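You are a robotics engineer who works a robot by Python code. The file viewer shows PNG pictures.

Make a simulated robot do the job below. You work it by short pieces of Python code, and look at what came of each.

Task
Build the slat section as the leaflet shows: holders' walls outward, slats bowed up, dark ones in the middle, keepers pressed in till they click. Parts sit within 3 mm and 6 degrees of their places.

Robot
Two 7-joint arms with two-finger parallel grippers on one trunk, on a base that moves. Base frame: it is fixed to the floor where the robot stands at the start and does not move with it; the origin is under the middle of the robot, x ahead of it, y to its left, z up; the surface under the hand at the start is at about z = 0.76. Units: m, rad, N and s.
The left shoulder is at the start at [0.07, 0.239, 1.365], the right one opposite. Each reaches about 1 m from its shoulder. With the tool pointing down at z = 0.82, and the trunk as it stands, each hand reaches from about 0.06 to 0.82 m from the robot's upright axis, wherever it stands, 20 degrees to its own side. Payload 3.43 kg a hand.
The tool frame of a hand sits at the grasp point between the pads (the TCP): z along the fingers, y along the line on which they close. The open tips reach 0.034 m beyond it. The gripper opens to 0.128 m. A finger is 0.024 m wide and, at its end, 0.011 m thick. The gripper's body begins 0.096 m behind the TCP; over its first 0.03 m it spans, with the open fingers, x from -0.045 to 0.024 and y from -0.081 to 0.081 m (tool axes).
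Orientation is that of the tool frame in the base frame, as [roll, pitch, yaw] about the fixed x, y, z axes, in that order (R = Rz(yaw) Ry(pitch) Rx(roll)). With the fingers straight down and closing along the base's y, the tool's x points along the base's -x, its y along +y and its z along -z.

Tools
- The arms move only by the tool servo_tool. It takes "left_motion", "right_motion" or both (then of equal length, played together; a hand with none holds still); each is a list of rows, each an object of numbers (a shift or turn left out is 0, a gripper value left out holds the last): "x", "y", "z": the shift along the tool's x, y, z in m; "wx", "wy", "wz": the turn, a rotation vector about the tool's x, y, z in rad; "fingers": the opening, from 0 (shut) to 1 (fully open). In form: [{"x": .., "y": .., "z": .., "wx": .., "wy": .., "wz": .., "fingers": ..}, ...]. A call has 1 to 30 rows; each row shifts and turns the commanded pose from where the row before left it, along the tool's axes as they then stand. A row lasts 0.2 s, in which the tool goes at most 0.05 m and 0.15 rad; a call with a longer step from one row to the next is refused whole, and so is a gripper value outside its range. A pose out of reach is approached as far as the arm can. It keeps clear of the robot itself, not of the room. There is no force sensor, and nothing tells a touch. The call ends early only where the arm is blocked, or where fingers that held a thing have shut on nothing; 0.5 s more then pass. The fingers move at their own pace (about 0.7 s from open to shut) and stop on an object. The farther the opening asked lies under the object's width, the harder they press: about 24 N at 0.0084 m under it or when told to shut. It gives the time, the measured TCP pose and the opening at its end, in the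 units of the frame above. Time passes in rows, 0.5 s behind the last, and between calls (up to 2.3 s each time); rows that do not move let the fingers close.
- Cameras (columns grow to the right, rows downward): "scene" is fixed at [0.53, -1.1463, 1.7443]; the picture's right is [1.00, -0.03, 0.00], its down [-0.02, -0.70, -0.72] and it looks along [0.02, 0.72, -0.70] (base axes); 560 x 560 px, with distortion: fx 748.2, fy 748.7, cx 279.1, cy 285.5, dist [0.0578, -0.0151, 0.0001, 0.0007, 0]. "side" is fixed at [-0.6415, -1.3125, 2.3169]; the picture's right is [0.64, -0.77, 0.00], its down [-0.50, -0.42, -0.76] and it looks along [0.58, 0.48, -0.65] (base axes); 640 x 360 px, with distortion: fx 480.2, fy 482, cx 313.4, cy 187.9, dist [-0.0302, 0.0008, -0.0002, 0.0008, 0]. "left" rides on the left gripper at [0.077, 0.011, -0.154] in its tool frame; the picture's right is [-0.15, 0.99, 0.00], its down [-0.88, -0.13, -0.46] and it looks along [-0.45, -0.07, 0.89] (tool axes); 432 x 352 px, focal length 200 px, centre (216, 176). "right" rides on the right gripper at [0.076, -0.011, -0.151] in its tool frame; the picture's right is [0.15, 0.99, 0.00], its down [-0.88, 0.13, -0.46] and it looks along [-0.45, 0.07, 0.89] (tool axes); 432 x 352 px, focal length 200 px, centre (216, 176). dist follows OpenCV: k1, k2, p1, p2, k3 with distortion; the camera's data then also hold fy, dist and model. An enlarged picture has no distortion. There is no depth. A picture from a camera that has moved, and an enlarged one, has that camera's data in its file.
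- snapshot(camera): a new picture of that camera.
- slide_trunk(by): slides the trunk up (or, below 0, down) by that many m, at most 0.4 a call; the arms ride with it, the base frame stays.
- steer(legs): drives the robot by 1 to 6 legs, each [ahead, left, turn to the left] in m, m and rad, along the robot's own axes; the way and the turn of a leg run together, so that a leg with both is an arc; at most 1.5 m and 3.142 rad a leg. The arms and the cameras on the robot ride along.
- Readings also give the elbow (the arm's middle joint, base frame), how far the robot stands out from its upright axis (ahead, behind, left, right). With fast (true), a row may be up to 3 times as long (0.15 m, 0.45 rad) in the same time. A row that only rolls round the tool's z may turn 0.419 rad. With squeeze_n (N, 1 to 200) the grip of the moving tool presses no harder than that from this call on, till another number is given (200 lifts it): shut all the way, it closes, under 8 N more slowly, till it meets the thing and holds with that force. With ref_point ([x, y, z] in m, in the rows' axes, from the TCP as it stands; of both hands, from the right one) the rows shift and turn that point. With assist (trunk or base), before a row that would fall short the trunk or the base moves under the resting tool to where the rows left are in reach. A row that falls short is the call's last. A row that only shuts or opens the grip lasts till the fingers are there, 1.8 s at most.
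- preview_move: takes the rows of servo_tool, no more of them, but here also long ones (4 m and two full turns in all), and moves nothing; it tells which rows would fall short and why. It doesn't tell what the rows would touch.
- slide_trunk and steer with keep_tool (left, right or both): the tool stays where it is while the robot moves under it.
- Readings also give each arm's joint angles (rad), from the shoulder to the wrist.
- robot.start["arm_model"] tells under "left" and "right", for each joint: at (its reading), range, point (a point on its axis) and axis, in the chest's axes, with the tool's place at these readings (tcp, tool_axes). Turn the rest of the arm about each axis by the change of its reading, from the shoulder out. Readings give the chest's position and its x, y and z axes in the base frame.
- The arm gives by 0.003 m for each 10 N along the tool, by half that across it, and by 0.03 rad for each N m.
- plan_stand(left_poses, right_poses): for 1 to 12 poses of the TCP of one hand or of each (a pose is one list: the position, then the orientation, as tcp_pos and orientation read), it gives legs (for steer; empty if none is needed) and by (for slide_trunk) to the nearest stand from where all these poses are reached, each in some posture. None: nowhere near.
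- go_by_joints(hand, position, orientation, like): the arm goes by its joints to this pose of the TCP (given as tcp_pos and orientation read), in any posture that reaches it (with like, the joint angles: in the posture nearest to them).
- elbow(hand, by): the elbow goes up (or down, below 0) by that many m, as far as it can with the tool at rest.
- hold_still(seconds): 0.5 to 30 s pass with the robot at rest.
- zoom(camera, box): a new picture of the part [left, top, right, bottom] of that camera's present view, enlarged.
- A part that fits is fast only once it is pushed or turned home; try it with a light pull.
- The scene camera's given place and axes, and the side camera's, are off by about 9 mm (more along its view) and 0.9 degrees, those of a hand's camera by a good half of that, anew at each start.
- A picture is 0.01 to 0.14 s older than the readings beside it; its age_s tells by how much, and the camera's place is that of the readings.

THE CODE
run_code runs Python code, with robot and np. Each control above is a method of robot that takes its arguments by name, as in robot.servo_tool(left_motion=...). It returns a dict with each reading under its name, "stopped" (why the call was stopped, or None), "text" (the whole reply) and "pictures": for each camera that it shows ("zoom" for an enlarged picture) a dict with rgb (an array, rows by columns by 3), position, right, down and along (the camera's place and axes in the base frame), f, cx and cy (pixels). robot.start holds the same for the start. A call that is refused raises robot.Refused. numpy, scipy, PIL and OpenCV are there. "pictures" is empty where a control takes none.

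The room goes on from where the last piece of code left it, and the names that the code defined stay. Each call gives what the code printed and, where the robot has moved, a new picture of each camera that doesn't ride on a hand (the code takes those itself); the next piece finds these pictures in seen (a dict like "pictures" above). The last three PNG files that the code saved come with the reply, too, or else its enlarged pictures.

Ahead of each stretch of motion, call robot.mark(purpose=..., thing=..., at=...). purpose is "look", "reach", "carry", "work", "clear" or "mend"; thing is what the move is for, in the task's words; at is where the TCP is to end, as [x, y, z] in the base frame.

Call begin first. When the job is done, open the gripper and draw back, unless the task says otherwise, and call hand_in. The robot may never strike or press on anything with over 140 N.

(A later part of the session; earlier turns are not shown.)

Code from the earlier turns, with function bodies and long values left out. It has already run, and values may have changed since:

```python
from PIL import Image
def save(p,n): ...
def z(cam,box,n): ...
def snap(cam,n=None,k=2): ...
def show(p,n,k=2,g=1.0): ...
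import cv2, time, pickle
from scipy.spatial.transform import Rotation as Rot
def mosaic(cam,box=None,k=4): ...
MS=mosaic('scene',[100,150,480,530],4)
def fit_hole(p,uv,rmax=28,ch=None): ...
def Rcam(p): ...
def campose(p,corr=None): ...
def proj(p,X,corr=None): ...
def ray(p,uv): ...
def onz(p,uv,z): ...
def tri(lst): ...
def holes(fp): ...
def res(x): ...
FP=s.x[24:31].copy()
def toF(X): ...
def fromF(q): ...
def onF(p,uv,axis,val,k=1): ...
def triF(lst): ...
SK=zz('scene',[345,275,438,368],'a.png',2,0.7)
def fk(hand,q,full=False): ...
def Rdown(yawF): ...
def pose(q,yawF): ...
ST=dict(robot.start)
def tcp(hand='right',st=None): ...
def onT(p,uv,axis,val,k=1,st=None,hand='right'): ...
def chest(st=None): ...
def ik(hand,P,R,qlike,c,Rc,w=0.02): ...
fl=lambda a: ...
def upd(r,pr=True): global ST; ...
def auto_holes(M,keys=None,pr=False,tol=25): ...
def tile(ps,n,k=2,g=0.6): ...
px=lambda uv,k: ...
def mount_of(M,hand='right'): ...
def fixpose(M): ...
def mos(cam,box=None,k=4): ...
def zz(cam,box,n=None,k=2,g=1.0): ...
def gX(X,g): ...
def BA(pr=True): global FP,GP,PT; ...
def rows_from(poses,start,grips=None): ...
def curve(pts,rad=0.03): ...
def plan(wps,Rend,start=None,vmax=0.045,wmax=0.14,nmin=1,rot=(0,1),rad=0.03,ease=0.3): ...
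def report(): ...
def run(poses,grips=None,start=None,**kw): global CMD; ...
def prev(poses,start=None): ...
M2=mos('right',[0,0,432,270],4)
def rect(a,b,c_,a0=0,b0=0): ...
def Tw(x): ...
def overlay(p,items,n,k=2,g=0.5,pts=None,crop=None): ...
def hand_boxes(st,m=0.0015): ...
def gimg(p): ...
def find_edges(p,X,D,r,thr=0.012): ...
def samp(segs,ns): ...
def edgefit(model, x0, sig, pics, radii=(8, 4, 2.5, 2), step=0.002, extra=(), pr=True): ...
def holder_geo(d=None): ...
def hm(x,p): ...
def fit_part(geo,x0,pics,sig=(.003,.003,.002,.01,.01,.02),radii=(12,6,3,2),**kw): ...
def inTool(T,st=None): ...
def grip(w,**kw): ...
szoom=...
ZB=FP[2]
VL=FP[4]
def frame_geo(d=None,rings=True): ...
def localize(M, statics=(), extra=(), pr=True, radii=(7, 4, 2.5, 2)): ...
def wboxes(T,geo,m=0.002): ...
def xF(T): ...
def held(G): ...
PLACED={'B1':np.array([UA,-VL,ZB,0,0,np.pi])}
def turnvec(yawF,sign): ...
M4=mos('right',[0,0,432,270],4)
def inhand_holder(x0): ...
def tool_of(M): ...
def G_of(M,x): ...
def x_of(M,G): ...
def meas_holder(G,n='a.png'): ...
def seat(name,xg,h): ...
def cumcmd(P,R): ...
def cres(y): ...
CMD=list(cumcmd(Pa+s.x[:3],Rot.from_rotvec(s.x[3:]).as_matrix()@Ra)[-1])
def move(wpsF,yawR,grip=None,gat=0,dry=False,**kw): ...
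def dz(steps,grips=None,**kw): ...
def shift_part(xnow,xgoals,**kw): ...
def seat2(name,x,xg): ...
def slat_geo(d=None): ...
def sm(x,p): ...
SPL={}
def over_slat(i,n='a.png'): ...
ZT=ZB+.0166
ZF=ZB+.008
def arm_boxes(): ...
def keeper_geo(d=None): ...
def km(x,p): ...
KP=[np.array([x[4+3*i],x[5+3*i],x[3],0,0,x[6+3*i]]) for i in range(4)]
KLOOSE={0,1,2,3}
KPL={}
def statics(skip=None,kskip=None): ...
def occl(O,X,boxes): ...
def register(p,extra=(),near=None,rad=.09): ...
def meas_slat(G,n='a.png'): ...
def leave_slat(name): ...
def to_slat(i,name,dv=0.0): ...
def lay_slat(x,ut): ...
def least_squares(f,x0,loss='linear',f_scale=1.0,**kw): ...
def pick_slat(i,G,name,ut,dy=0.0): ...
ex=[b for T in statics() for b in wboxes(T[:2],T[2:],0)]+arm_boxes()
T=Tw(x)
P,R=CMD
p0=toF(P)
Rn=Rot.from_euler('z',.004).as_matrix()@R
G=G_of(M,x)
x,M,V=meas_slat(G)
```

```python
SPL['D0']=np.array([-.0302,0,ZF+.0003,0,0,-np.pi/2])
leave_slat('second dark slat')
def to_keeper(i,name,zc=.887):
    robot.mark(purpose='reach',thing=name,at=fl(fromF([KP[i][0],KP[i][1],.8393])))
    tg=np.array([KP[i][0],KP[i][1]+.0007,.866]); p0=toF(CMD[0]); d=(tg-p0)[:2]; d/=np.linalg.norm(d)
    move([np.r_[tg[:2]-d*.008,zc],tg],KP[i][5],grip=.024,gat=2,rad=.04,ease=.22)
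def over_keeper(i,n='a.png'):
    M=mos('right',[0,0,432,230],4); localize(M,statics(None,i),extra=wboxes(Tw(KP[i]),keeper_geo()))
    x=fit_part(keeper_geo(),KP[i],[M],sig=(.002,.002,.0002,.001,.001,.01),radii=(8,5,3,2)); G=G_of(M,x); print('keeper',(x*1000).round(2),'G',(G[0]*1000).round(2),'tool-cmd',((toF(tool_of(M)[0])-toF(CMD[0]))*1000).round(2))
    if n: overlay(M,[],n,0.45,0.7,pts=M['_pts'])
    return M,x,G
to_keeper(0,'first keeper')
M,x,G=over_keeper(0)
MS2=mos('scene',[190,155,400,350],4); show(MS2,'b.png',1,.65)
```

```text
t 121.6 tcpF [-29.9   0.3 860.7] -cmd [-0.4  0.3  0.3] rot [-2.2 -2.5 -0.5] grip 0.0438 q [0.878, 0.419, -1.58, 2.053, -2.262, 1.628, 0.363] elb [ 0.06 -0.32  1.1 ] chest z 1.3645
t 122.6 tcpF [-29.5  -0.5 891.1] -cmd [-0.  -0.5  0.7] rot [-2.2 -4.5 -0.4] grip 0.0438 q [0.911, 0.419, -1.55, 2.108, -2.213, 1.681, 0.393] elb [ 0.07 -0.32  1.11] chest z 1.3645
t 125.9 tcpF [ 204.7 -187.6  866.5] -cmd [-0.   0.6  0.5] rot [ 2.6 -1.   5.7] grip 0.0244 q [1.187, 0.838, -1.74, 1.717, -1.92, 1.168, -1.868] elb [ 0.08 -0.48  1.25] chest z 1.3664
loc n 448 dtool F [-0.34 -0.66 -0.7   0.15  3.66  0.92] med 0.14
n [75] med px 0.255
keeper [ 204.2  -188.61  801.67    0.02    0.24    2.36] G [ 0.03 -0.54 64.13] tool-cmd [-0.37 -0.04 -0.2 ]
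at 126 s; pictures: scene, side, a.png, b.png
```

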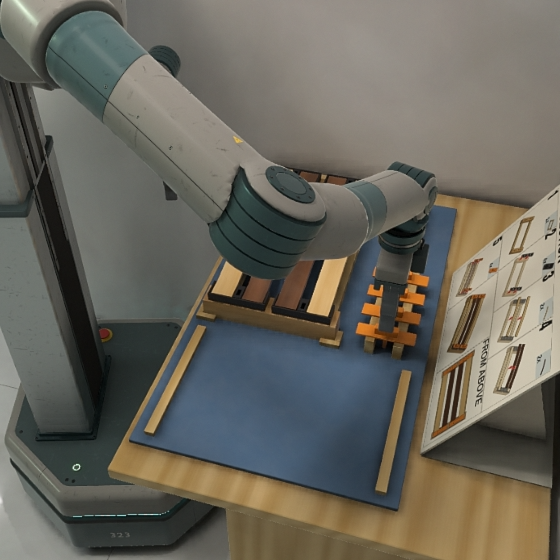

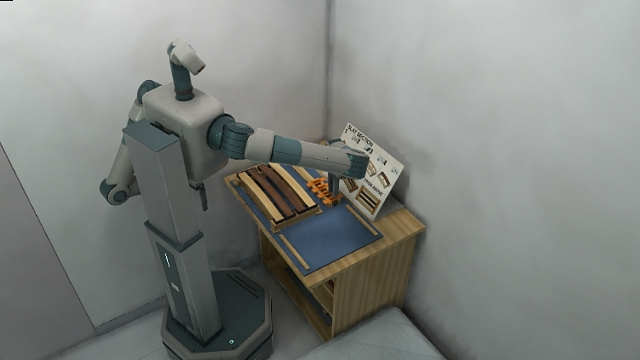

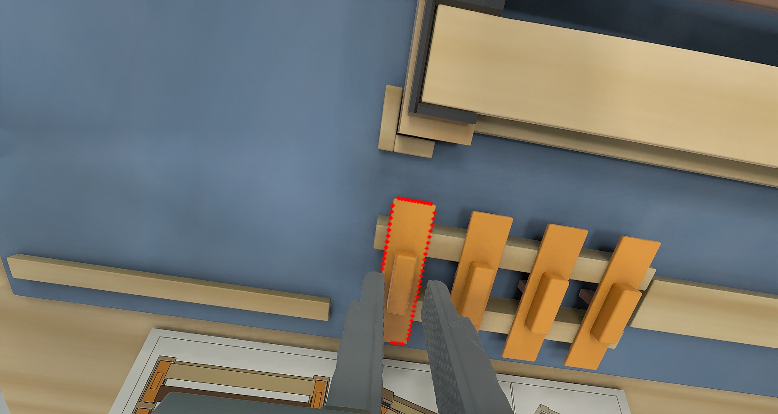

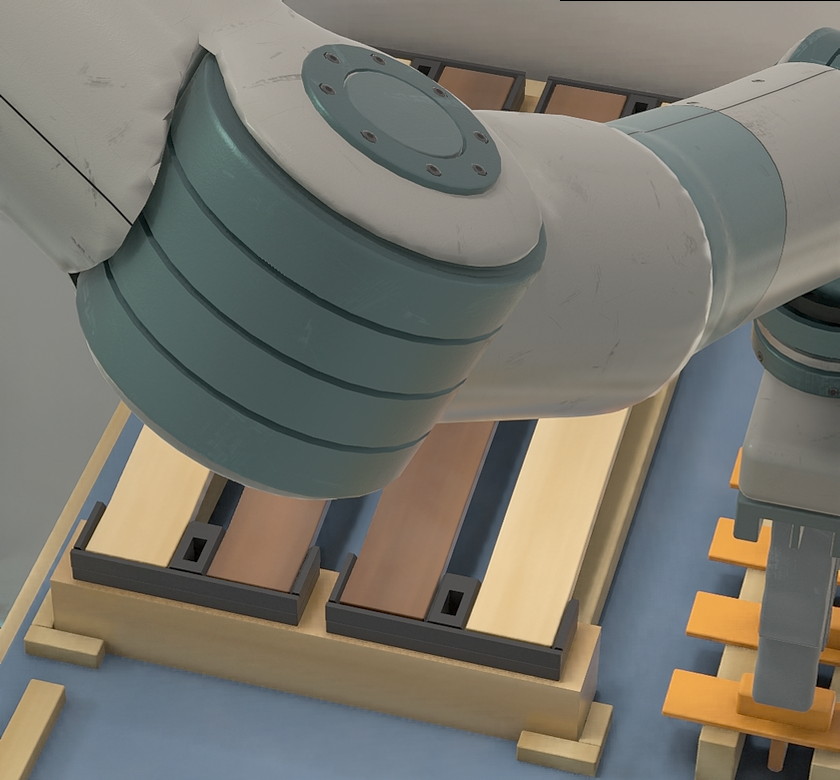

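```python
slb=[b for v in SPL.values() for b in wboxes(Tw(v),slat_geo(),0)]; hb=[b for v in PLACED.values() for b in wboxes(Tw(v),holder_geo(),0)]
print('frame',fit_part(frame_geo(),[0,0,ZB,0,0,0],[MS2],sig=(.002,.002,1e-5,1e-5,1e-5,.003),radii=(4,3,2),extra=slb+hb+arm_boxes())*1000)
print('frame at start',fit_part(frame_geo(),[0,0,ZB,0,0,0],[MS],sig=(.002,.002,1e-5,1e-5,1e-5,.003),radii=(4,3,2),extra=slb+hb+arm_boxes())*1000)
for k in('B0','B1'):
    x=fit_part(holder_geo(),PLACED[k],[MS2],sig=(.002,.002,.0001,.001,.001,.01),radii=(4,3,2),extra=slb+arm_boxes()); print(k,x*1000); PLACED[k][[0,1,5]]=x[[0,1,5]]-[.0003,0,0]
def pick_keeper(i,G):
    P,R=CMD; tg=toF(P+R@np.array([G[0][0],G[0][1],G[0][2]-.0382]))
    move([[tg[0],tg[1],toF(P)[2]-.008],tg],R,vmax=.012,rad=.003)
    M,x,G=over_keeper(i,None)
    if abs(tcp()[0][2]-CMD[0][2])>.003 or np.abs(G[0][:2]).max()>.002 or len(M['_pts'])<30: print('off'); show(M,'a.png',.6,.7); return None
    grip(0)
    if not .006<ST['right_grip_width']<.016: print('bad grip'); return None
    M,x,G=over_keeper(i,None); KLOOSE.discard(i); return G
G=pick_keeper(0,G)
if G is not None:
    h=PLACED['B0']; zh=ZT+.031+.004+G[0][2]; p0=toF(CMD[0])
    wp=[[p0[0],p0[1],.908],[h[0]+.004,h[1],.906],[h[0],h[1],zh]]
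    move(wp,0,dry=True,rad=.015)
    robot.mark(purpose='carry',thing='first keeper, into its holder',at=fl(fromF([h[0],h[1],ZT+G[0][2]])))
    move(wp,0,rad=.015,vmax=.04)
    M=mos('right',[0,0,432,230],4); show(M,'a.png',.5,.6)
    S=szoom([h[0],h[1],ZT+.02]); D=szoom([h[0],h[1],ZT+.02],cam='side'); tile([S,D],'b.png',1,.6)
```

```text
n [158] med px 0.015
frame [ -0.1111  -0.1176 809.0552  -0.      -0.0002   0.6331]
n [158] med px 0.005
frame at start [ -0.0195  -0.0037 809.0552  -0.       0.      -0.1064]
n [104] med px 0.23
B0 [ -58.4237 -184.5763  809.0629    0.5993    0.0842 3140.2198]
n [110] med px 0.235
B1 [  58.121  -184.6255  809.0744    0.5831   -0.29   3139.9712]
t 127.2 tcpF [ 205.4 -188.1  839.2] -cmd [ 0.7  0.6 -0.9] rot [ 2.6 -3.   3.7] grip 0.0244 q [1.148, 0.815, -1.747, 1.667, -1.941, 1.129, -1.878] elb [ 0.08 -0.46  1.23] chest z 1.3664
loc n 366 dtool F [-0.1  -0.62  0.59  1.89  4.09  2.62] med 0.15
n [56] med px 0.33
keeper [ 204.06 -188.54  801.67   -0.02   -0.21    2.74] G [ 1.23  0.02 38.13] tool-cmd [ 0.6   0.02 -0.27]
t 128.1 tcpF [ 205.3 -187.8  838.9] -cmd [ 0.6  0.9 -1.2] rot [ 2.6 -3.   3.7] grip 0.0121 q [1.148, 0.815, -1.747, 1.667, -1.941, 1.129, -1.88] elb [ 0.08 -0.46  1.23] chest z 1.3664
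loc n 367 dtool F [-0.18 -0.66  0.66  2.11  4.57  2.56] med 0.21
n [49] med px 0.355
keeper [ 204.13 -188.43  801.7     0.01   -0.17    3.9 ] G [ 0.97 -0.12 37.86] tool-cmd [ 0.42  0.27 -0.51]
11 every row is in reach
t 131.0 tcpF [ -58.5 -184.8  898.6] -cmd [ 0.2 -0.2  0.1] rot [-0.6 -0.   2.7] grip 0.0121 q [1.021, 0.88, -1.848, 2.461, -2.346, 1.44, -1.154] elb [ 0.05 -0.5   1.2 ] chest z 1.3643
at 131 s; pictures: scene, side, a.png, b.png
```

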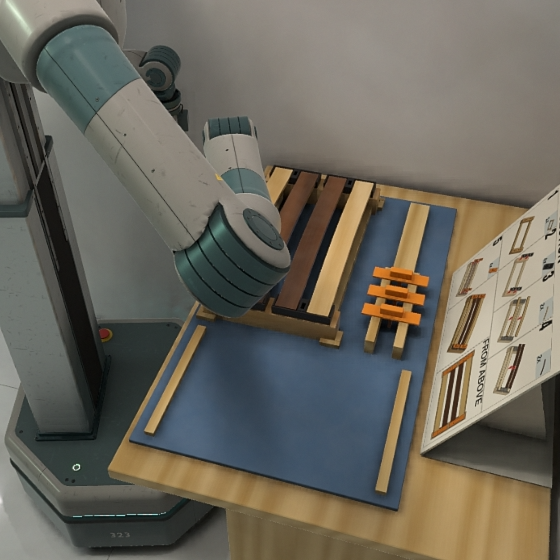

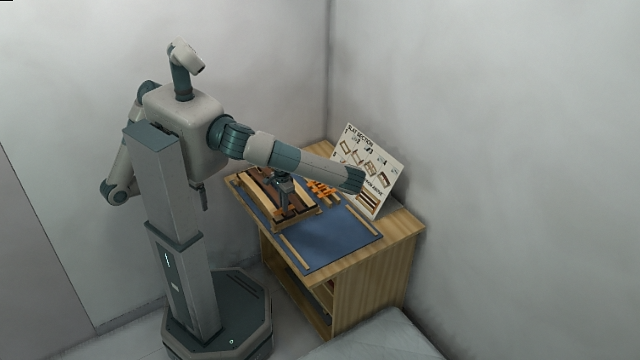

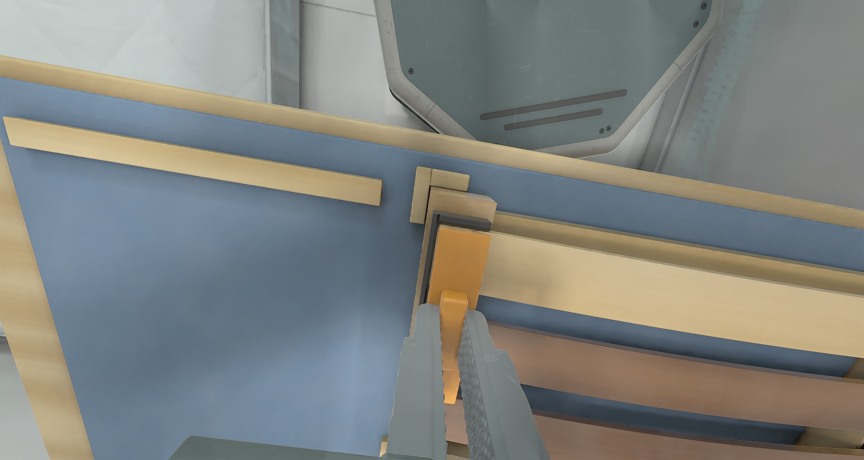

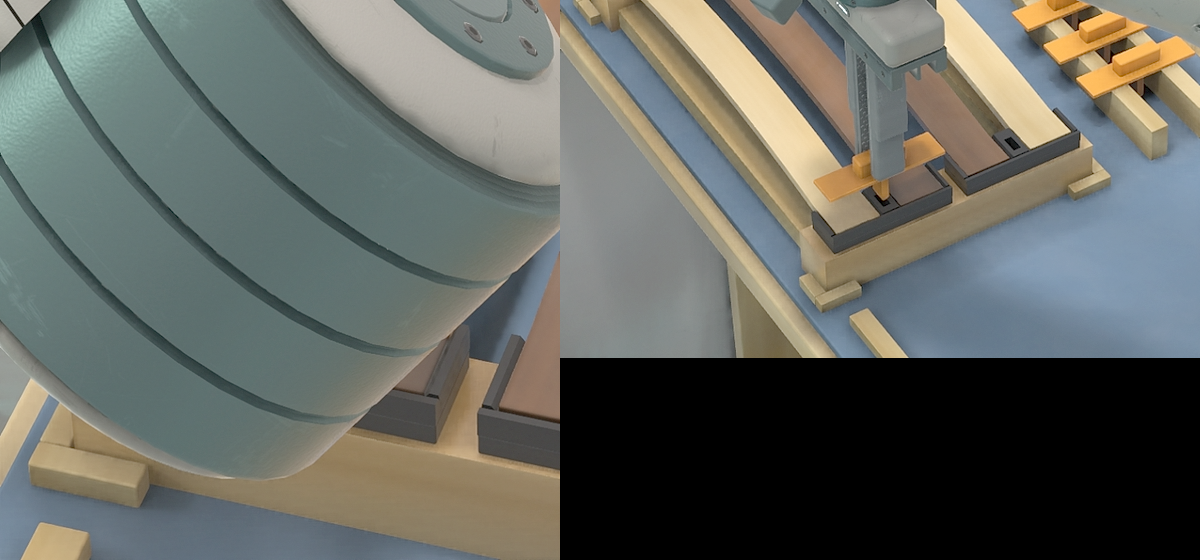

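```python
def stem_segs(a=.003,b=.004): return [((s*a,t*b,-.002),(s*a,t*b,-.027)) for s in(-1,1) for t in(-1,1)],[((-a,-b,-.028),(a,b,0.001))]
def meas_keeper(G,key,n='a.png',radii=(6,4,3,2)):
    h=PLACED[key]
    M=mos('right',[0,0,432,230],4); localize(M,statics(),extra=wboxes(held(G),keeper_geo())); x0=x_of(M,G); print('by grip',(x0*1000).round(2))
    V=[szoom([h[0],h[1],ZT+.01],cam=c_) for c_ in('scene','side')]
    ab=arm_boxes(); print('reg',[register(p,ab+wboxes(Tw(x0),keeper_geo()),[h[0],h[1],ZT]) for p in V])
    ex=[b for T in statics() for b in wboxes(T[:2],T[2:],0)]+ab
    x=fit_part(keeper_geo(),x0,[M]+V,sig=(.001,.001,.001,.004,.01,.005),radii=radii,step=.002,extra=ex); print('fit',(x*1000).round(2),'to holder',((x[:3]-h[:3]-[0,0,.0166])*1000).round(2))
    if n:
        tile([overlay(M,[],None,1,pts=M['_pts'],crop=[780,380,1060,830]),overlay(V[0],[],None,1.2,pts=V[0]['_pts'],crop=[80,120,480,450]),overlay(V[1],[],None,2.5,pts=V[1]['_pts'],crop=[230,90,410,270])],n,1,1)
    return x,M,V
x,M,V=meas_keeper(G,'B0')
overlay(V[1],[(Tw(x),stem_segs()[0],(0,255,0)),(Tw(PLACED['B0']),holder_geo()[0][:4],(255,0,0))],'b.png',10,.6,crop=[295,165,350,220]);
```

```text
loc n 664 dtool F [-0.23 -0.3  -0.47 -1.96  0.71  0.33] med 0.26
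by grip [ -59.74 -185.3   860.28   -7.26   -1.03    0.68]
reg [None, [0.34, 0.49]]
n [43, 0, 70] med px 0.48
fit [ -60.36 -185.96  859.93   -4.49   -6.2    -1.05] to holder [-1.63 -1.38 34.28]
at 131 s; pictures: a.png, b.png
```

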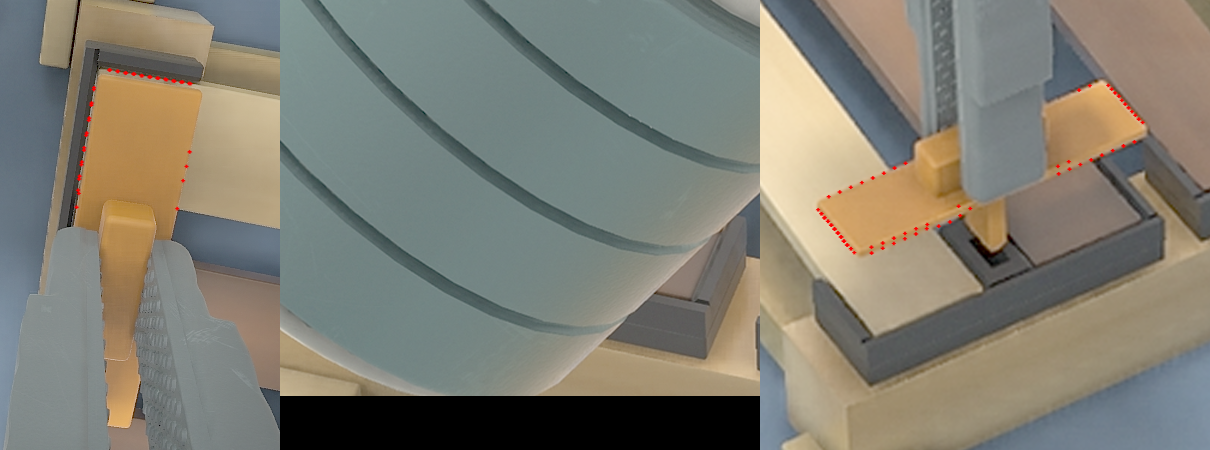

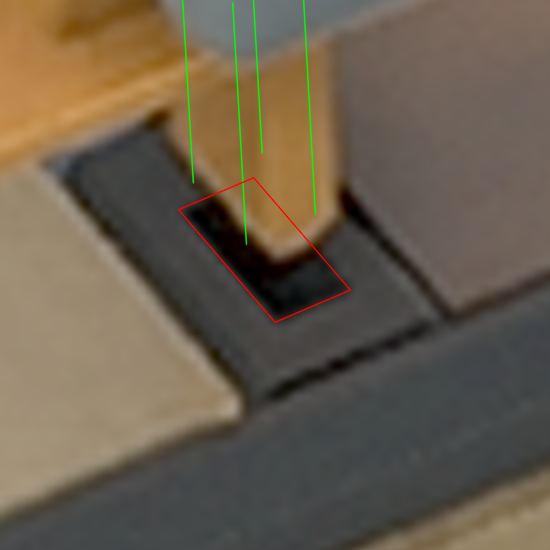

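```python
def orange(p):
    q={k:v for k,v in p.items() if k!='_g'}; a=cv2.GaussianBlur(np.asarray(p['rgb']).astype(np.float32),(0,0),0.7)
    o=(a[...,0]*0.75+a[...,1]*0.0-a[...,2]*1.3)/255
    q['_g']=np.dstack([o,o*0,o*0]).astype(np.float32); return q
print([M['rgb'][y_,x_].tolist() for x_,y_ in[(920,520),(1030,520),(930,440),(1030,680)]],[V[1]['rgb'][y_,x_].tolist() for x_,y_ in[(275,172),(280,205),(365,172),(320,215)]])
ex=[b for T in statics() for b in wboxes(T[:2],T[2:],0)]+arm_boxes()
Mo,Do=orange(M),orange(V[1]); x0=x_of(M,G)
for pics in([Mo],[Do],[Mo,Do]):
    x=fit_part(keeper_geo(),x0,pics,sig=(.001,.001,.0005,.004,.01,.005),radii=(5,3,2),step=.002,extra=ex); print((x*1000).round(2))
def stem_wire(a=.003,b=.0068,l1=.0235,l2=.027,a2=.001,b2=.0048):
    return [((s*a,t*b,-.002),(s*a,t*b,-l1)) for s in(-1,1) for t in(-1,1)]+rect(a2,b2,-l2)
tile([overlay(V[1],[(Tw(x),stem_wire(),(0,255,0))],None,7,.6,crop=[295,165,350,220]),overlay(SK,[(Tw(KP[0]),stem_wire(),(0,255,0))],None,5,.45,crop=[205,380,270,455]),overlay(M4,[(Tw(KP[3]),stem_wire(),(0,255,0))],None,5,.5,crop=[1345,640,1425,720]),overlay(M2,[(Tw(KP[0]),stem_wire(),(0,255,0))],None,5,.45,crop=[215,460,290,535])],'a.png',.9,1)
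```

```text
[[130, 76, 26], [147, 120, 78], [26, 25, 24], [79, 58, 46]] [[162, 97, 40], [122, 103, 74], [67, 55, 48], [29, 32, 32]]
n [49] med px 0.52
[ -59.18 -185.43  860.07   -6.41  -16.2     0.78]
n [68] med px 0.545
[ -60.83 -186.19  859.87   -8.39    8.63   -1.44]
n [39, 60] med px 0.305
[ -59.52 -185.24  858.66   -6.81   21.37    5.95]
at 131 s; pictures: a.png
```

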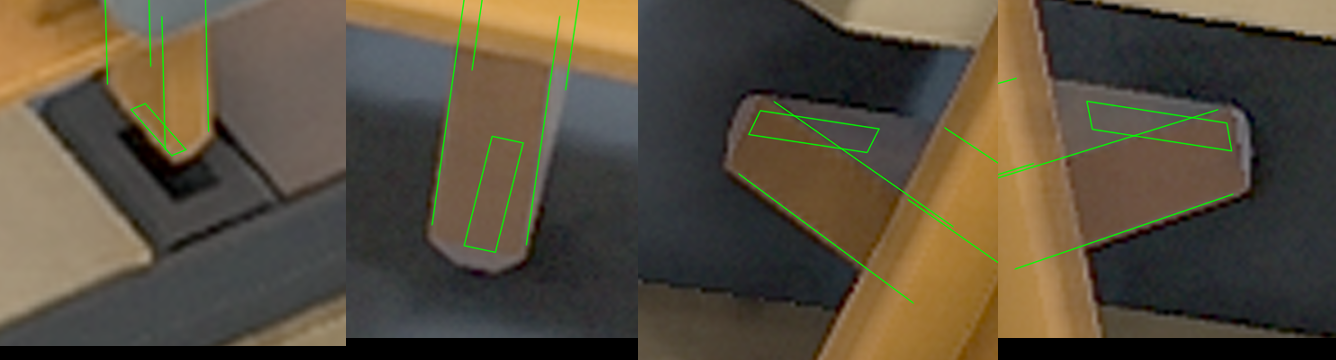

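```python
def enter(x,key,depth=.016):
    h=PLACED[key]; yaw=(h[5]+np.pi/2)%np.pi-np.pi/2
    shift_part(x,[[h[0],h[1],ZT+.0295,0,0,yaw],[h[0],h[1],ZT+depth,0,0,yaw]],nmin=7,rad=.001,rot=(0,.28),ease=.45)
def meas_keeper(G,key,n='a.png',radii=(4,3,2)):
    h=PLACED[key]
    M=mos('right',[0,0,432,230],4); localize(M,statics(),extra=wboxes(held(G),keeper_geo())); x0=x_of(M,G); print('by grip',(x0*1000).round(2),'to holder',((x0[:3]-h[:3]-[0,0,.0166])*1000).round(2))
    V=[szoom([h[0],h[1],ZT+.01],cam=c_) for c_ in('scene','side')]
    ab=arm_boxes(); print('reg',[register(p,ab+wboxes(Tw(x0),keeper_geo()),[h[0],h[1],ZT]) for p in V])
    ex=[b for T in statics() for b in wboxes(T[:2],T[2:],-.0003)]+ab; O=[orange(p) for p in [M]+V]
    x=fit_part(keeper_geo(),x0,O,sig=(.001,.001,.001,.004,.006,.005),radii=radii,step=.002,extra=ex); print('fit',(x*1000).round(2),'to holder',((x[:3]-h[:3]-[0,0,.0166])*1000).round(2))
    if n:
        tile([overlay(M,[],None,1,pts=O[0]['_pts'],crop=[780,380,1060,830]),overlay(V[0],[],None,1.2,pts=O[1]['_pts'],crop=[80,120,480,450]),overlay(V[1],[],None,2.5,crop=[230,90,410,270])],n,1,1)
    return x0,x,M,V
PLACED['B0'][0]=-.0586
enter(np.array([-.0597,-.1853,.8602,-.004,0,0]),'B0')
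x0,x,M,V=meas_keeper(G,'B0')
```

```text
t 132.9 tcpF [ -57.2 -185.1  878.5] -cmd [ 0.4 -1.1 -1.5] rot [-3.4 -0.   6.1] grip 0.0121 q [0.991, 0.873, -1.857, 2.417, -2.377, 1.41, -1.171] elb [ 0.05 -0.5   1.19] chest z 1.3643
loc n 529 dtool F [ 0.29  0.54  0.25 -0.5  -0.53 -0.71] med 0.26
by grip [ -57.91 -184.7   840.89   -4.62   -2.27    1.63] to holder [ 0.69 -0.12 15.24]
reg [None, [0.37, 0.46]]
n [38, 0, 74] med px 0.385
fit [ -57.79 -184.76  839.81   -0.41   12.      4.04] to holder [ 0.81 -0.18 14.15]
at 133 s; pictures: scene, side, a.png
```

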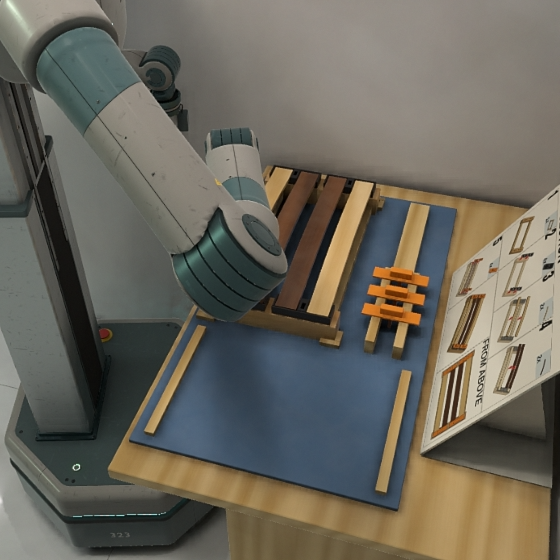

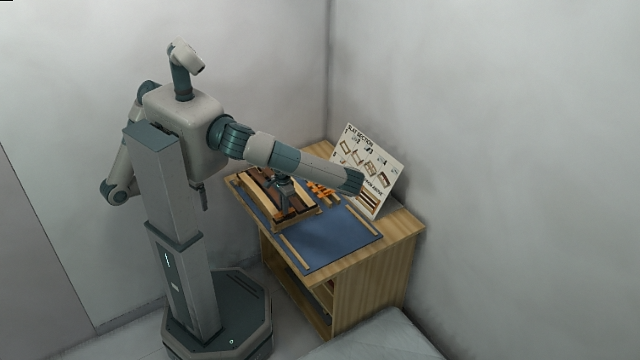

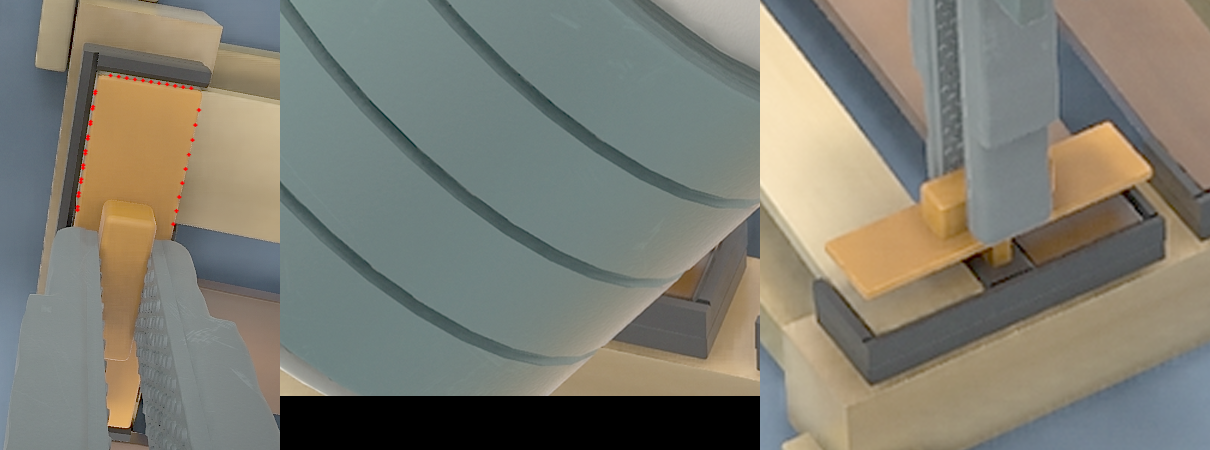

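```python
robot.mark(purpose='work',thing='first keeper, press in till it clicks',at=fl(fromF([h[0],h[1],ZT+.0378])))
dz([-.004,-.005,-.005,-.004,-.003,-.002])
x0,x,M,V=meas_keeper(G,'B0')
```

```text
t 134.3 tcpF [ -57.  -183.6  864.9] -cmd [0.6 0.4 7.9] rot [-3.4 -3.   7. ] grip 0.0121 q [0.967, 0.866, -1.864, 2.382, -2.403, 1.389, -1.182] elb [ 0.05 -0.49  1.19] chest z 1.3646
loc n 447 dtool F [-0.44 -0.6  -0.8  -1.16 -2.1  -2.49] med 0.25
by grip [ -58.22 -184.31  826.23   -5.27   -6.84    0.85] to holder [0.38 0.26 0.58]
reg [[0.02, 0.32], [0.65, 0.39]]
n [38, 0, 79] med px 0.33
fit [ -57.82 -184.2   825.06   -1.18    5.99    5.8 ] to holder [ 0.78  0.38 -0.59]
at 134 s; pictures: scene, side, a.png
```

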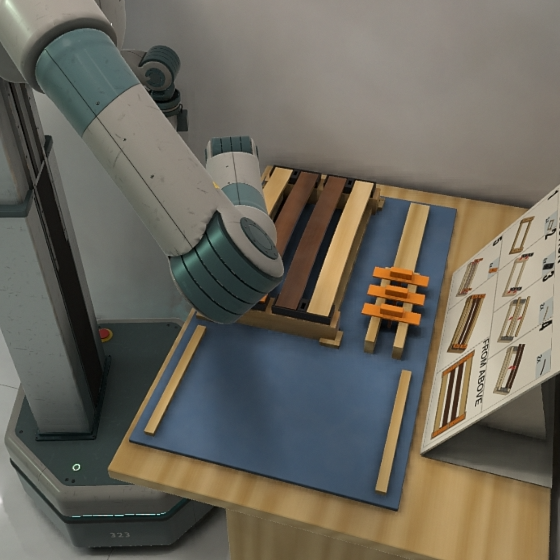

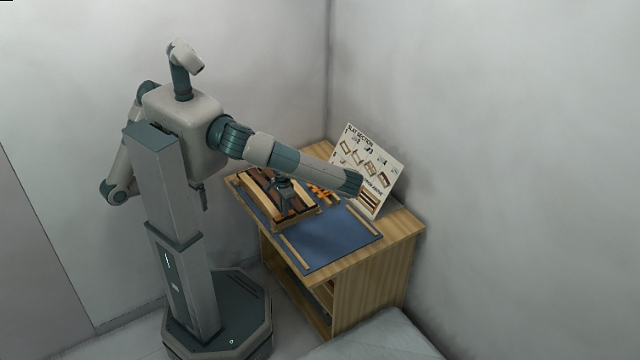

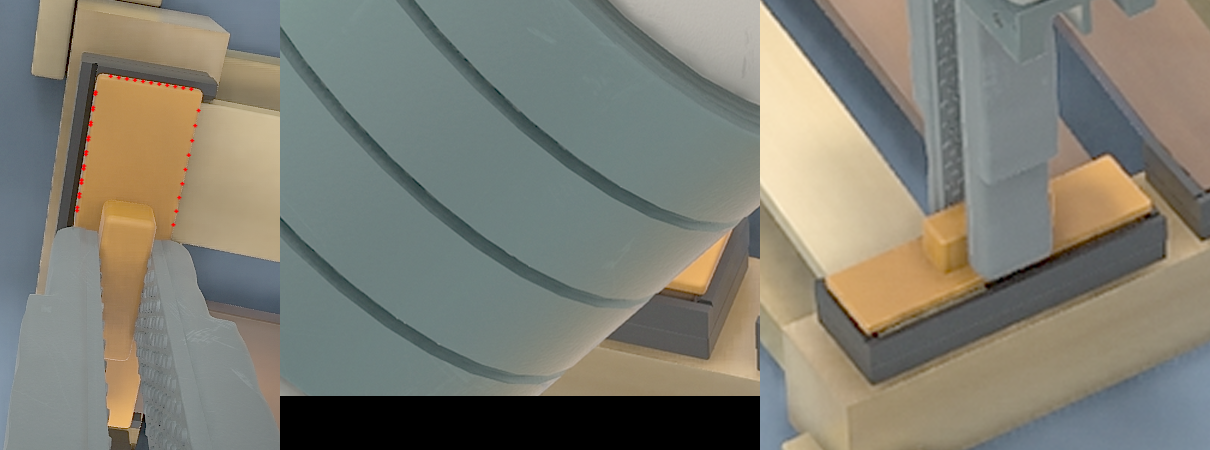

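```python
def close_views(key):
    h=PLACED[key]; return [szoom([h[0],h[1],ZT],cam=c_) for c_ in('scene','side')]+[zz('right',[185,85,275,158])]
def heights(key,Vv):
    h=PLACED[key]; kb=wboxes(held(G),keeper_geo(),.001)
    xh=fit_part(holder_geo(),h+[0,0,.001,0,0,0],Vv[:2],sig=(.0003,.0003,.003,.002,.01,.002),radii=(5,3,2),extra=slb+kb+arm_boxes(),pr=False)
    n1=[len(p['_pts']) for p in Vv[:2]]
    xf=fit_part(frame_geo(),[0,0,ZB,0,0,0],Vv[:2],sig=(.0002,.0002,.002,.003,.003,.0005),radii=(4,3,2),extra=slb+hb+kb+arm_boxes(),pr=False); T=Tw(xf)
    print('holder dz',round((xh[2]-ZB)*1000,2),n1,'frame dz',round(((T[0]+T[1]@[h[0],h[1],0])[2]-ZB)*1000,2))
def compare(A,B,n='b.png'):
    row=lambda Vv:np.hstack([overlay(Vv[0],[],None,1,crop=[60,170,500,410]),overlay(Vv[1],[],None,2.4,crop=[235,135,405,235]),overlay(Vv[2],[],None,1,crop=[50,30,380,270])])
    Image.fromarray(np.vstack([row(A),row(B)])).save(n)
A=close_views('B0'); heights('B0',A)
robot.mark(purpose='work',thing='first keeper, check with a light pull',at=fl(fromF([h[0],h[1],ZT+.040])))
dz([.004,.004,.0025])
B=close_views('B0'); heights('B0',B); compare(A,B)
x0,x,M,V=meas_keeper(G,'B0',None)
```

```text
holder dz -0.32 [0, 60] frame dz -0.51
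t 135.1 tcpF [ -57.  -183.7  865. ] -cmd [ 0.7  0.3 -2.5] rot [-3.4 -1.   5.1] grip 0.0121 q [0.967, 0.867, -1.862, 2.386, -2.403, 1.391, -1.18] elb [ 0.04 -0.49  1.19] chest z 1.3647
holder dz -0.32 [0, 61] frame dz -0.54
loc n 451 dtool F [-0.42 -0.54 -0.78 -0.87 -2.23 -1.06] med 0.26
by grip [ -58.24 -184.34  826.36   -4.99   -4.96    0.28] to holder [0.36 0.24 0.7 ]
reg [[-0.01, 0.35], [0.7, 0.38]]
n [38, 0, 78] med px 0.29
fit [ -57.81 -184.22  825.07   -0.9     6.23    4.41] to holder [ 0.79  0.36 -0.59]
at 135 s; pictures: scene, side, b.png
```

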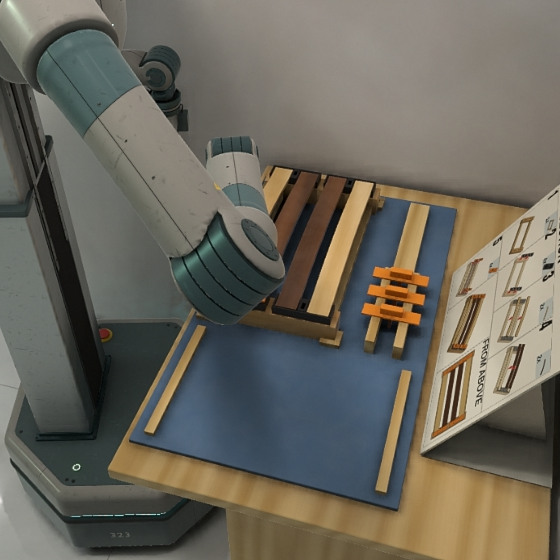

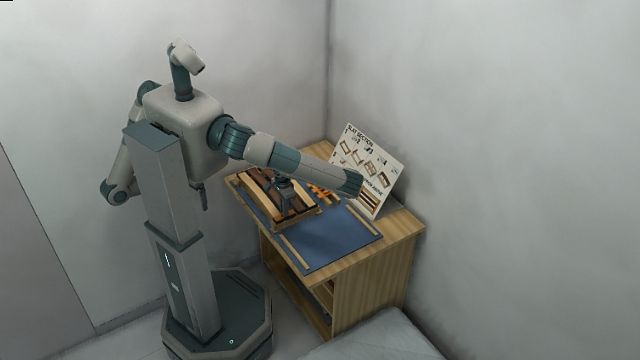

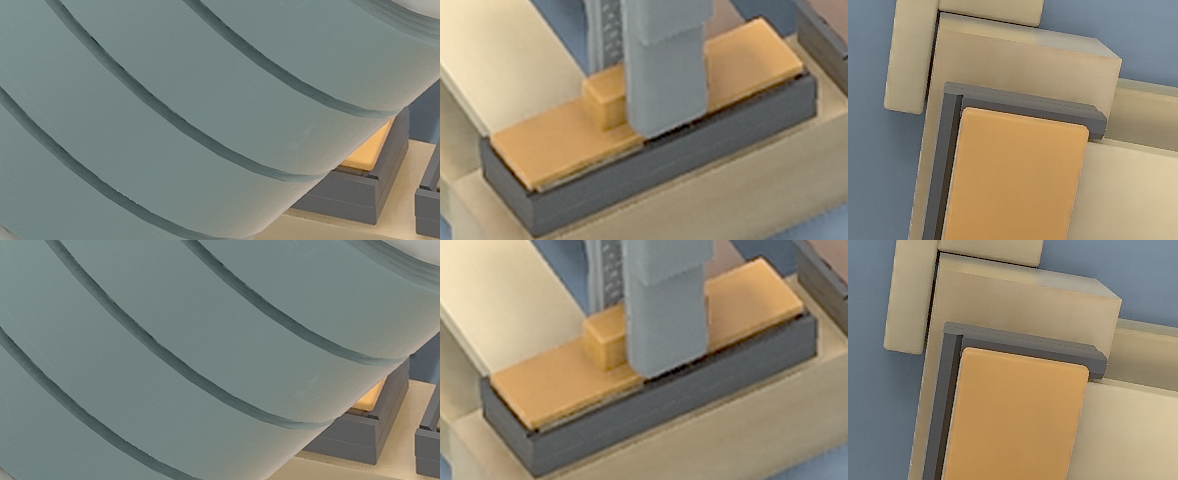

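```python
dz([.002])
B=close_views('B0'); heights('B0',B); compare(A,B)
x0,x,M,V=meas_keeper(G,'B0',None)
```

```text
t 135.6 tcpF [ -56.9 -184.2  866.7] -cmd [ 0.7 -0.2 -2.8] rot [-6.6 -2.   6. ] grip 0.0121 q [0.97, 0.864, -1.862, 2.389, -2.398, 1.4, -1.176] elb [ 0.05 -0.5   1.19] chest z 1.365
holder dz 1.95 [0, 64] frame dz 1.61
loc n 465 dtool F [-0.65  0.13 -1.77 -0.31 -2.5  -2.79] med 0.25
by grip [ -58.37 -184.28  827.08   -7.61   -6.24   -0.46] to holder [0.23 0.3  1.42]
reg [None, [0.86, -1.8]]
n [39, 0, 79] med px 0.295
fit [ -57.87 -184.14  825.17   -2.73    8.73    3.68] to holder [ 0.73  0.44 -0.49]
at 136 s; pictures: scene, side, b.png
```

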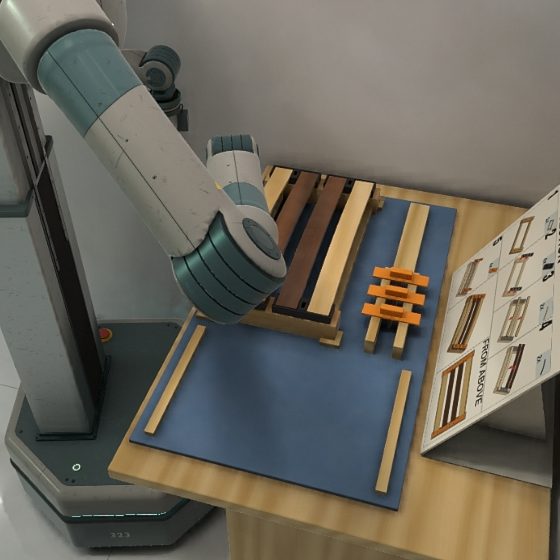

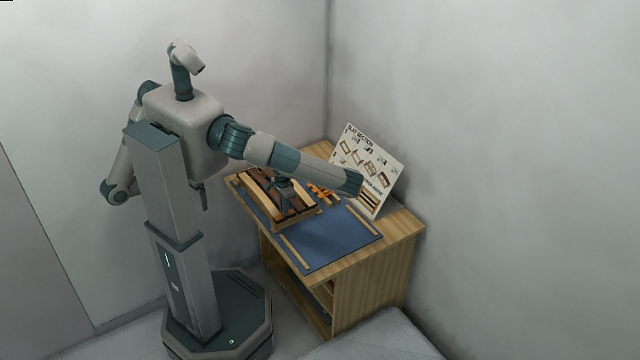

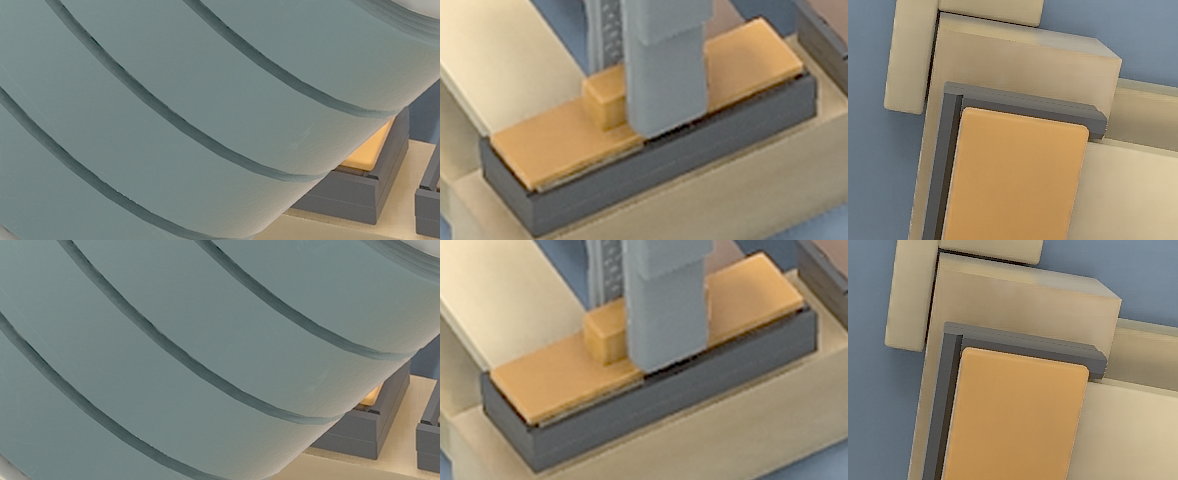

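```python
def leave_keeper(key,name,back):
    h=PLACED[key]; KPL[key]=np.array([h[0],h[1],ZT,0,0,0])
    robot.mark(purpose='clear',thing=name,at=fl(fromF([h[0],h[1],.887])))
    dz([-back]); grip(.024); dz([.006,.010,.008])
leave_keeper('B0','first keeper',.0052)
to_keeper(1,'second keeper',.889)
M,x,G=over_keeper(1)
def survey(keys,box=[190,155,400,350]):
    Ms=mos('scene',box,4); Md=mos('side',[215,140,345,250],5); ab=arm_boxes(); kb=[b for v in KPL.values() for b in wboxes(Tw(v),keeper_geo(),0.0005)]
    print('frame',(fit_part(frame_geo(),[0,0,ZB,0,0,0],[Ms],sig=(.002,.002,1e-5,1e-5,1e-5,.003),radii=(4,3,2),extra=slb+hb+kb+ab)*1000).round(2))
    out={}
    for k in keys:
        x=fit_part(holder_geo(),PLACED[k],[Ms],sig=(.002,.002,.0001,.001,.001,.01),radii=(4,3,2),extra=slb+kb+ab); print(k,(x*1000).round(2)); out[k]=x
    return out,Ms,Md
out,Ms,Md=survey(['B0','B1'])
```

```text
t 136.1 tcpF [ -57.2 -185.6  865.3] -cmd [ 0.4 -1.6  1. ] rot [-5.6 -2.   9. ] grip 0.0121 q [0.965, 0.867, -1.862, 2.384, -2.405, 1.391, -1.182] elb [ 0.04 -0.5   1.19] chest z 1.3646
t 136.6 tcpF [ -57.  -184.4  864.1] -cmd [ 0.6 -0.4 -0.2] rot [-5.6 -1.   9.1] grip 0.0239 q [0.965, 0.866, -1.862, 2.382, -2.403, 1.389, -1.183] elb [ 0.04 -0.5   1.19] chest z 1.3644
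t 137.8 tcpF [ -56.2 -183.5  890.1] -cmd [1.4 0.5 1.8] rot [-5.6 -2.   9. ] grip 0.0239 q [1.012, 0.874, -1.859, 2.435, -2.36, 1.419, -1.162] elb [ 0.05 -0.5   1.2 ] chest z 1.3648
t 139.9 tcpF [ 205.3 -139.7  866.3] -cmd [ 0.5 -0.5  0.3] rot [1.6 2.  6.7] grip 0.0239 q [1.194, 0.738, -1.733, 1.679, -1.915, 1.199, -1.813] elb [ 0.1  -0.44  1.23] chest z 1.3655
loc n 398 dtool F [-1.25  0.04 -1.52  0.38  5.26 -1.49] med 0.23
n [77] med px 0.255
keeper [ 203.36 -139.46  801.42    0.02    0.7    -0.08] G [ 0.2   0.12 63.36] tool-cmd [-0.72 -0.46 -1.22]
n [176] med px 0.03
frame [  0.13  -0.25 809.06  -0.    -0.     1.75]
n [78] med px 0.12
B0 [ -57.25 -184.78  809.05    0.27   -0.07 3142.35]
n [124] med px 0.25
B1 [  58.58 -184.71  809.09    0.63    0.1  3140.62]
at 140 s; pictures: scene, side, a.png
```

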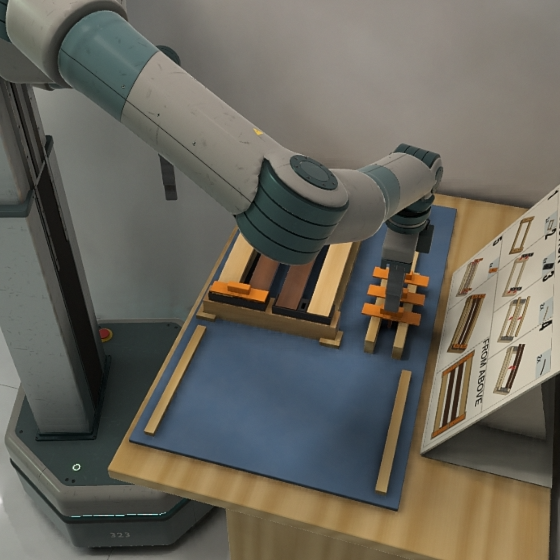

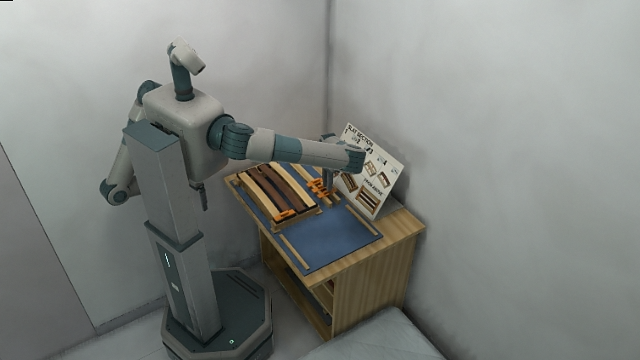

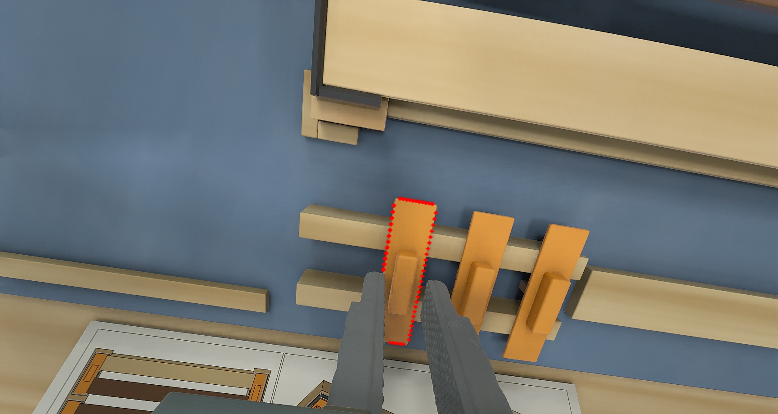

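```python
def rebase(xf):
    global FP,KP,slb,hb
    Tk=[Tw(k) for k in KP]; P,R=Tw(xf); FP=FP.copy(); FP[:2]=P[:2]; FP[3]+=xf[5]; KP=[xF(T) for T in Tk]
    slb=[b for v in SPL.values() for b in wboxes(Tw(v),slat_geo(),0)]; hb=[b for v in PLACED.values() for b in wboxes(Tw(v),holder_geo(),0)]
Th={k:Tw(v) for k,v in out.items()}; rebase(np.array([.00013,-.00025,ZB,0,0,.00175]))
for k,T in Th.items(): PLACED[k][[0,1,5]]=xF(T)[[0,1,5]]-[.0002,0,0]; print(k,PLACED[k]*1000)
KPL['B0'][:2]=PLACED['B0'][:2]
def carry_keeper(G,key,name,zc):
    h=PLACED[key]; zh=ZT+.033+G[0][2]; p0=toF(CMD[0]); tg=np.array([h[0]+G[0][0],h[1]-G[0][1]+.0006]); d=tg-p0[:2]; d/=np.linalg.norm(d)
    wp=[[p0[0],p0[1],zc],np.r_[tg-d*.004,max(zc-.004,zh+.007)],np.r_[tg,zh]]
    robot.mark(purpose='carry',thing=name+', into its holder',at=fl(fromF([h[0],h[1],ZT+G[0][2]])))
    move(wp,-.002,rad=.018,vmax=.04)
G=pick_keeper(1,G)
if G is not None:
    carry_keeper(G,'B1','second keeper',.909); x0,x,M,V=meas_keeper(G,'B1')
```

```text
B0 [ -57.9033 -184.4307  809.0551    0.        0.     3140.5962]
B1 [  57.9229 -184.558   809.0551    0.        0.     3138.8679]
t 140.9 tcpF [ 202.8 -140.9  840.5] -cmd [-1.3 -1.7 -0.3] rot [1.6 0.  6.7] grip 0.0239 q [1.157, 0.721, -1.74, 1.635, -1.939, 1.164, -1.822] elb [ 0.1  -0.42  1.22] chest z 1.3655
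loc n 328 dtool F [0.63 0.67 0.18 0.59 3.87 1.13] med 0.18
n [52] med px 0.205
keeper [ 203.59 -139.9   801.83    0.06   -0.07    1.68] G [-0.28  0.26 38.84] tool-cmd [-0.71 -1.02 -0.17]
t 141.4 tcpF [ 204.5 -139.9  840.4] -cmd [ 0.3 -0.6 -0.4] rot [1.6 0.  6.7] grip 0.0121 q [1.157, 0.721, -1.74, 1.632, -1.936, 1.162, -1.826] elb [ 0.1  -0.42  1.22] chest z 1.3655
loc n 320 dtool F [-0.2  -0.55  0.24  0.26  4.67  1.37] med 0.19
n [50] med px 0.39
keeper [ 204.7  -140.5   801.86    0.05   -0.11    9.04] G [-0.59 -0.15 38.78] tool-cmd [ 0.12 -1.2  -0.2 ]
t 143.6 tcpF [  59.9 -184.4  898.2] -cmd [ 2.6 -0.6  0.8] rot [1.6 2.  5.9] grip 0.0121 q [1.162, 0.92, -1.799, 2.19, -2.114, 1.286, -1.461] elb [ 0.07 -0.5   1.25] chest z 1.3655
loc n 955 dtool F [-1.67  0.05 -0.33 -1.6  -1.59 -0.53] med 0.24
by grip [  58.81 -184.52  859.09   -1.82   -4.36    7.14] to holder [ 0.88  0.03 33.43]
reg [[0.53, 0.32], [0.11, 0.1]]
n [38, 51, 62] med px 0.37
fit [  58.9  -184.27  857.66   -5.92    9.9    10.37] to holder [ 0.97  0.29 32.  ]
at 144 s; pictures: scene, side, a.png
```

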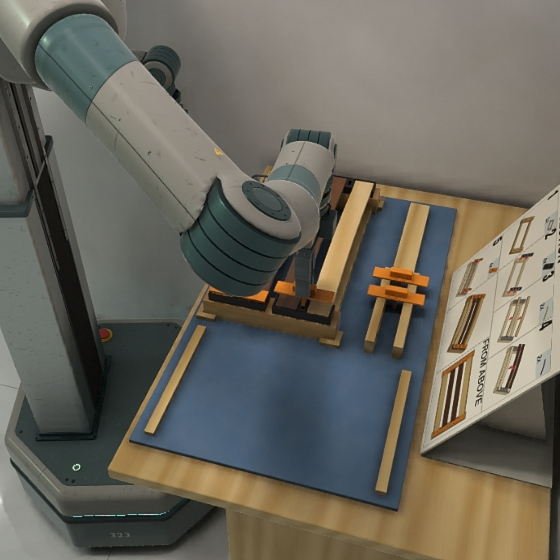

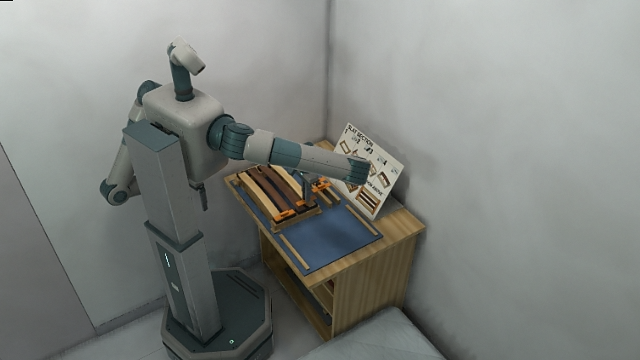

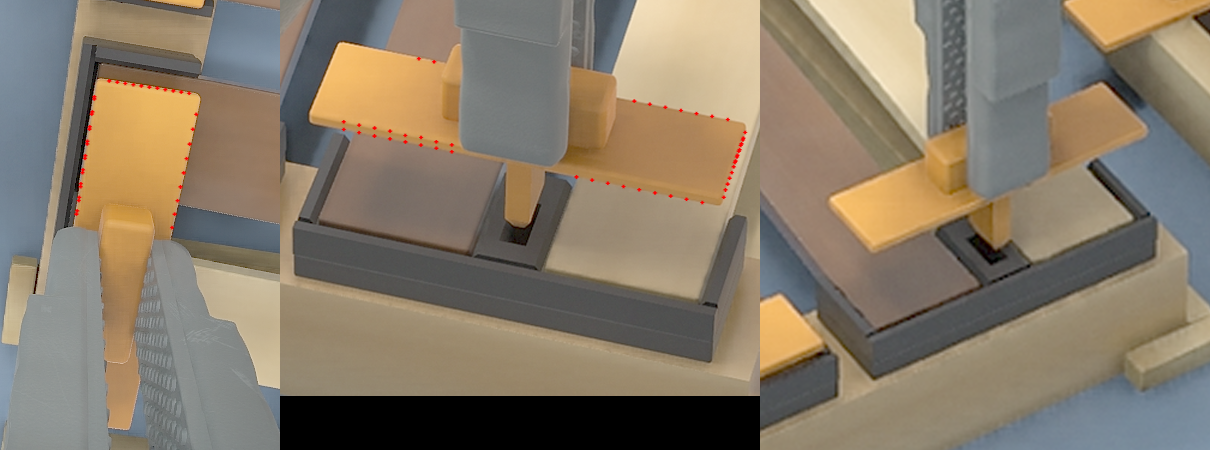

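```python
def press_keeper(x0,x,key,name):
    h=PLACED[key]; xe=np.r_[(x0[:2]+x[:2])/2,x0[2]-.0003,0,0,x0[5]*.5]
    enter(xe,key,.015)
    if tcp()[0][2]-CMD[0][2]>.003: print('resists'); return False
    robot.mark(purpose='work',thing=name+', press in till it clicks',at=fl(fromF([h[0],h[1],ZT+.038])))
    dz([-.004,-.005,-.005,-.004,-.003,-.002]); return True
press_keeper(x0,x,'B1','second keeper')
x0,x,M,V=meas_keeper(G,'B1')
```

```text
t 145.5 tcpF [  57.3 -185.4  879.9] -cmd [ 0.9 -1.5  0.6] rot [2.6 1.  2.2] grip 0.0121 q [1.129, 0.909, -1.806, 2.161, -2.145, 1.264, -1.457] elb [ 0.06 -0.5   1.23] chest z 1.3649
t 146.9 tcpF [  57.2 -184.4  866.4] -cmd [ 0.8 -0.5 10.1] rot [-1.6 -3.   3.2] grip 0.0121 q [1.105, 0.897, -1.81, 2.131, -2.169, 1.246, -1.461] elb [ 0.06 -0.5   1.23] chest z 1.3653
loc n 671 dtool F [-0.43  0.19  0.73 -0.46 -4.21 -0.4 ] med 0.38
by grip [  57.62 -184.48  828.35   -3.92  -11.97   -1.73] to holder [-0.3   0.08  2.7 ]
reg [[-0.33, -0.3], [-0.44, 0.22]]
n [39, 70, 60] med px 0.36
fit [  57.79 -184.42  826.75   -6.31    1.86   -6.06] to holder [-0.14  0.14  1.1 ]
at 147 s; pictures: scene, side, a.png
```

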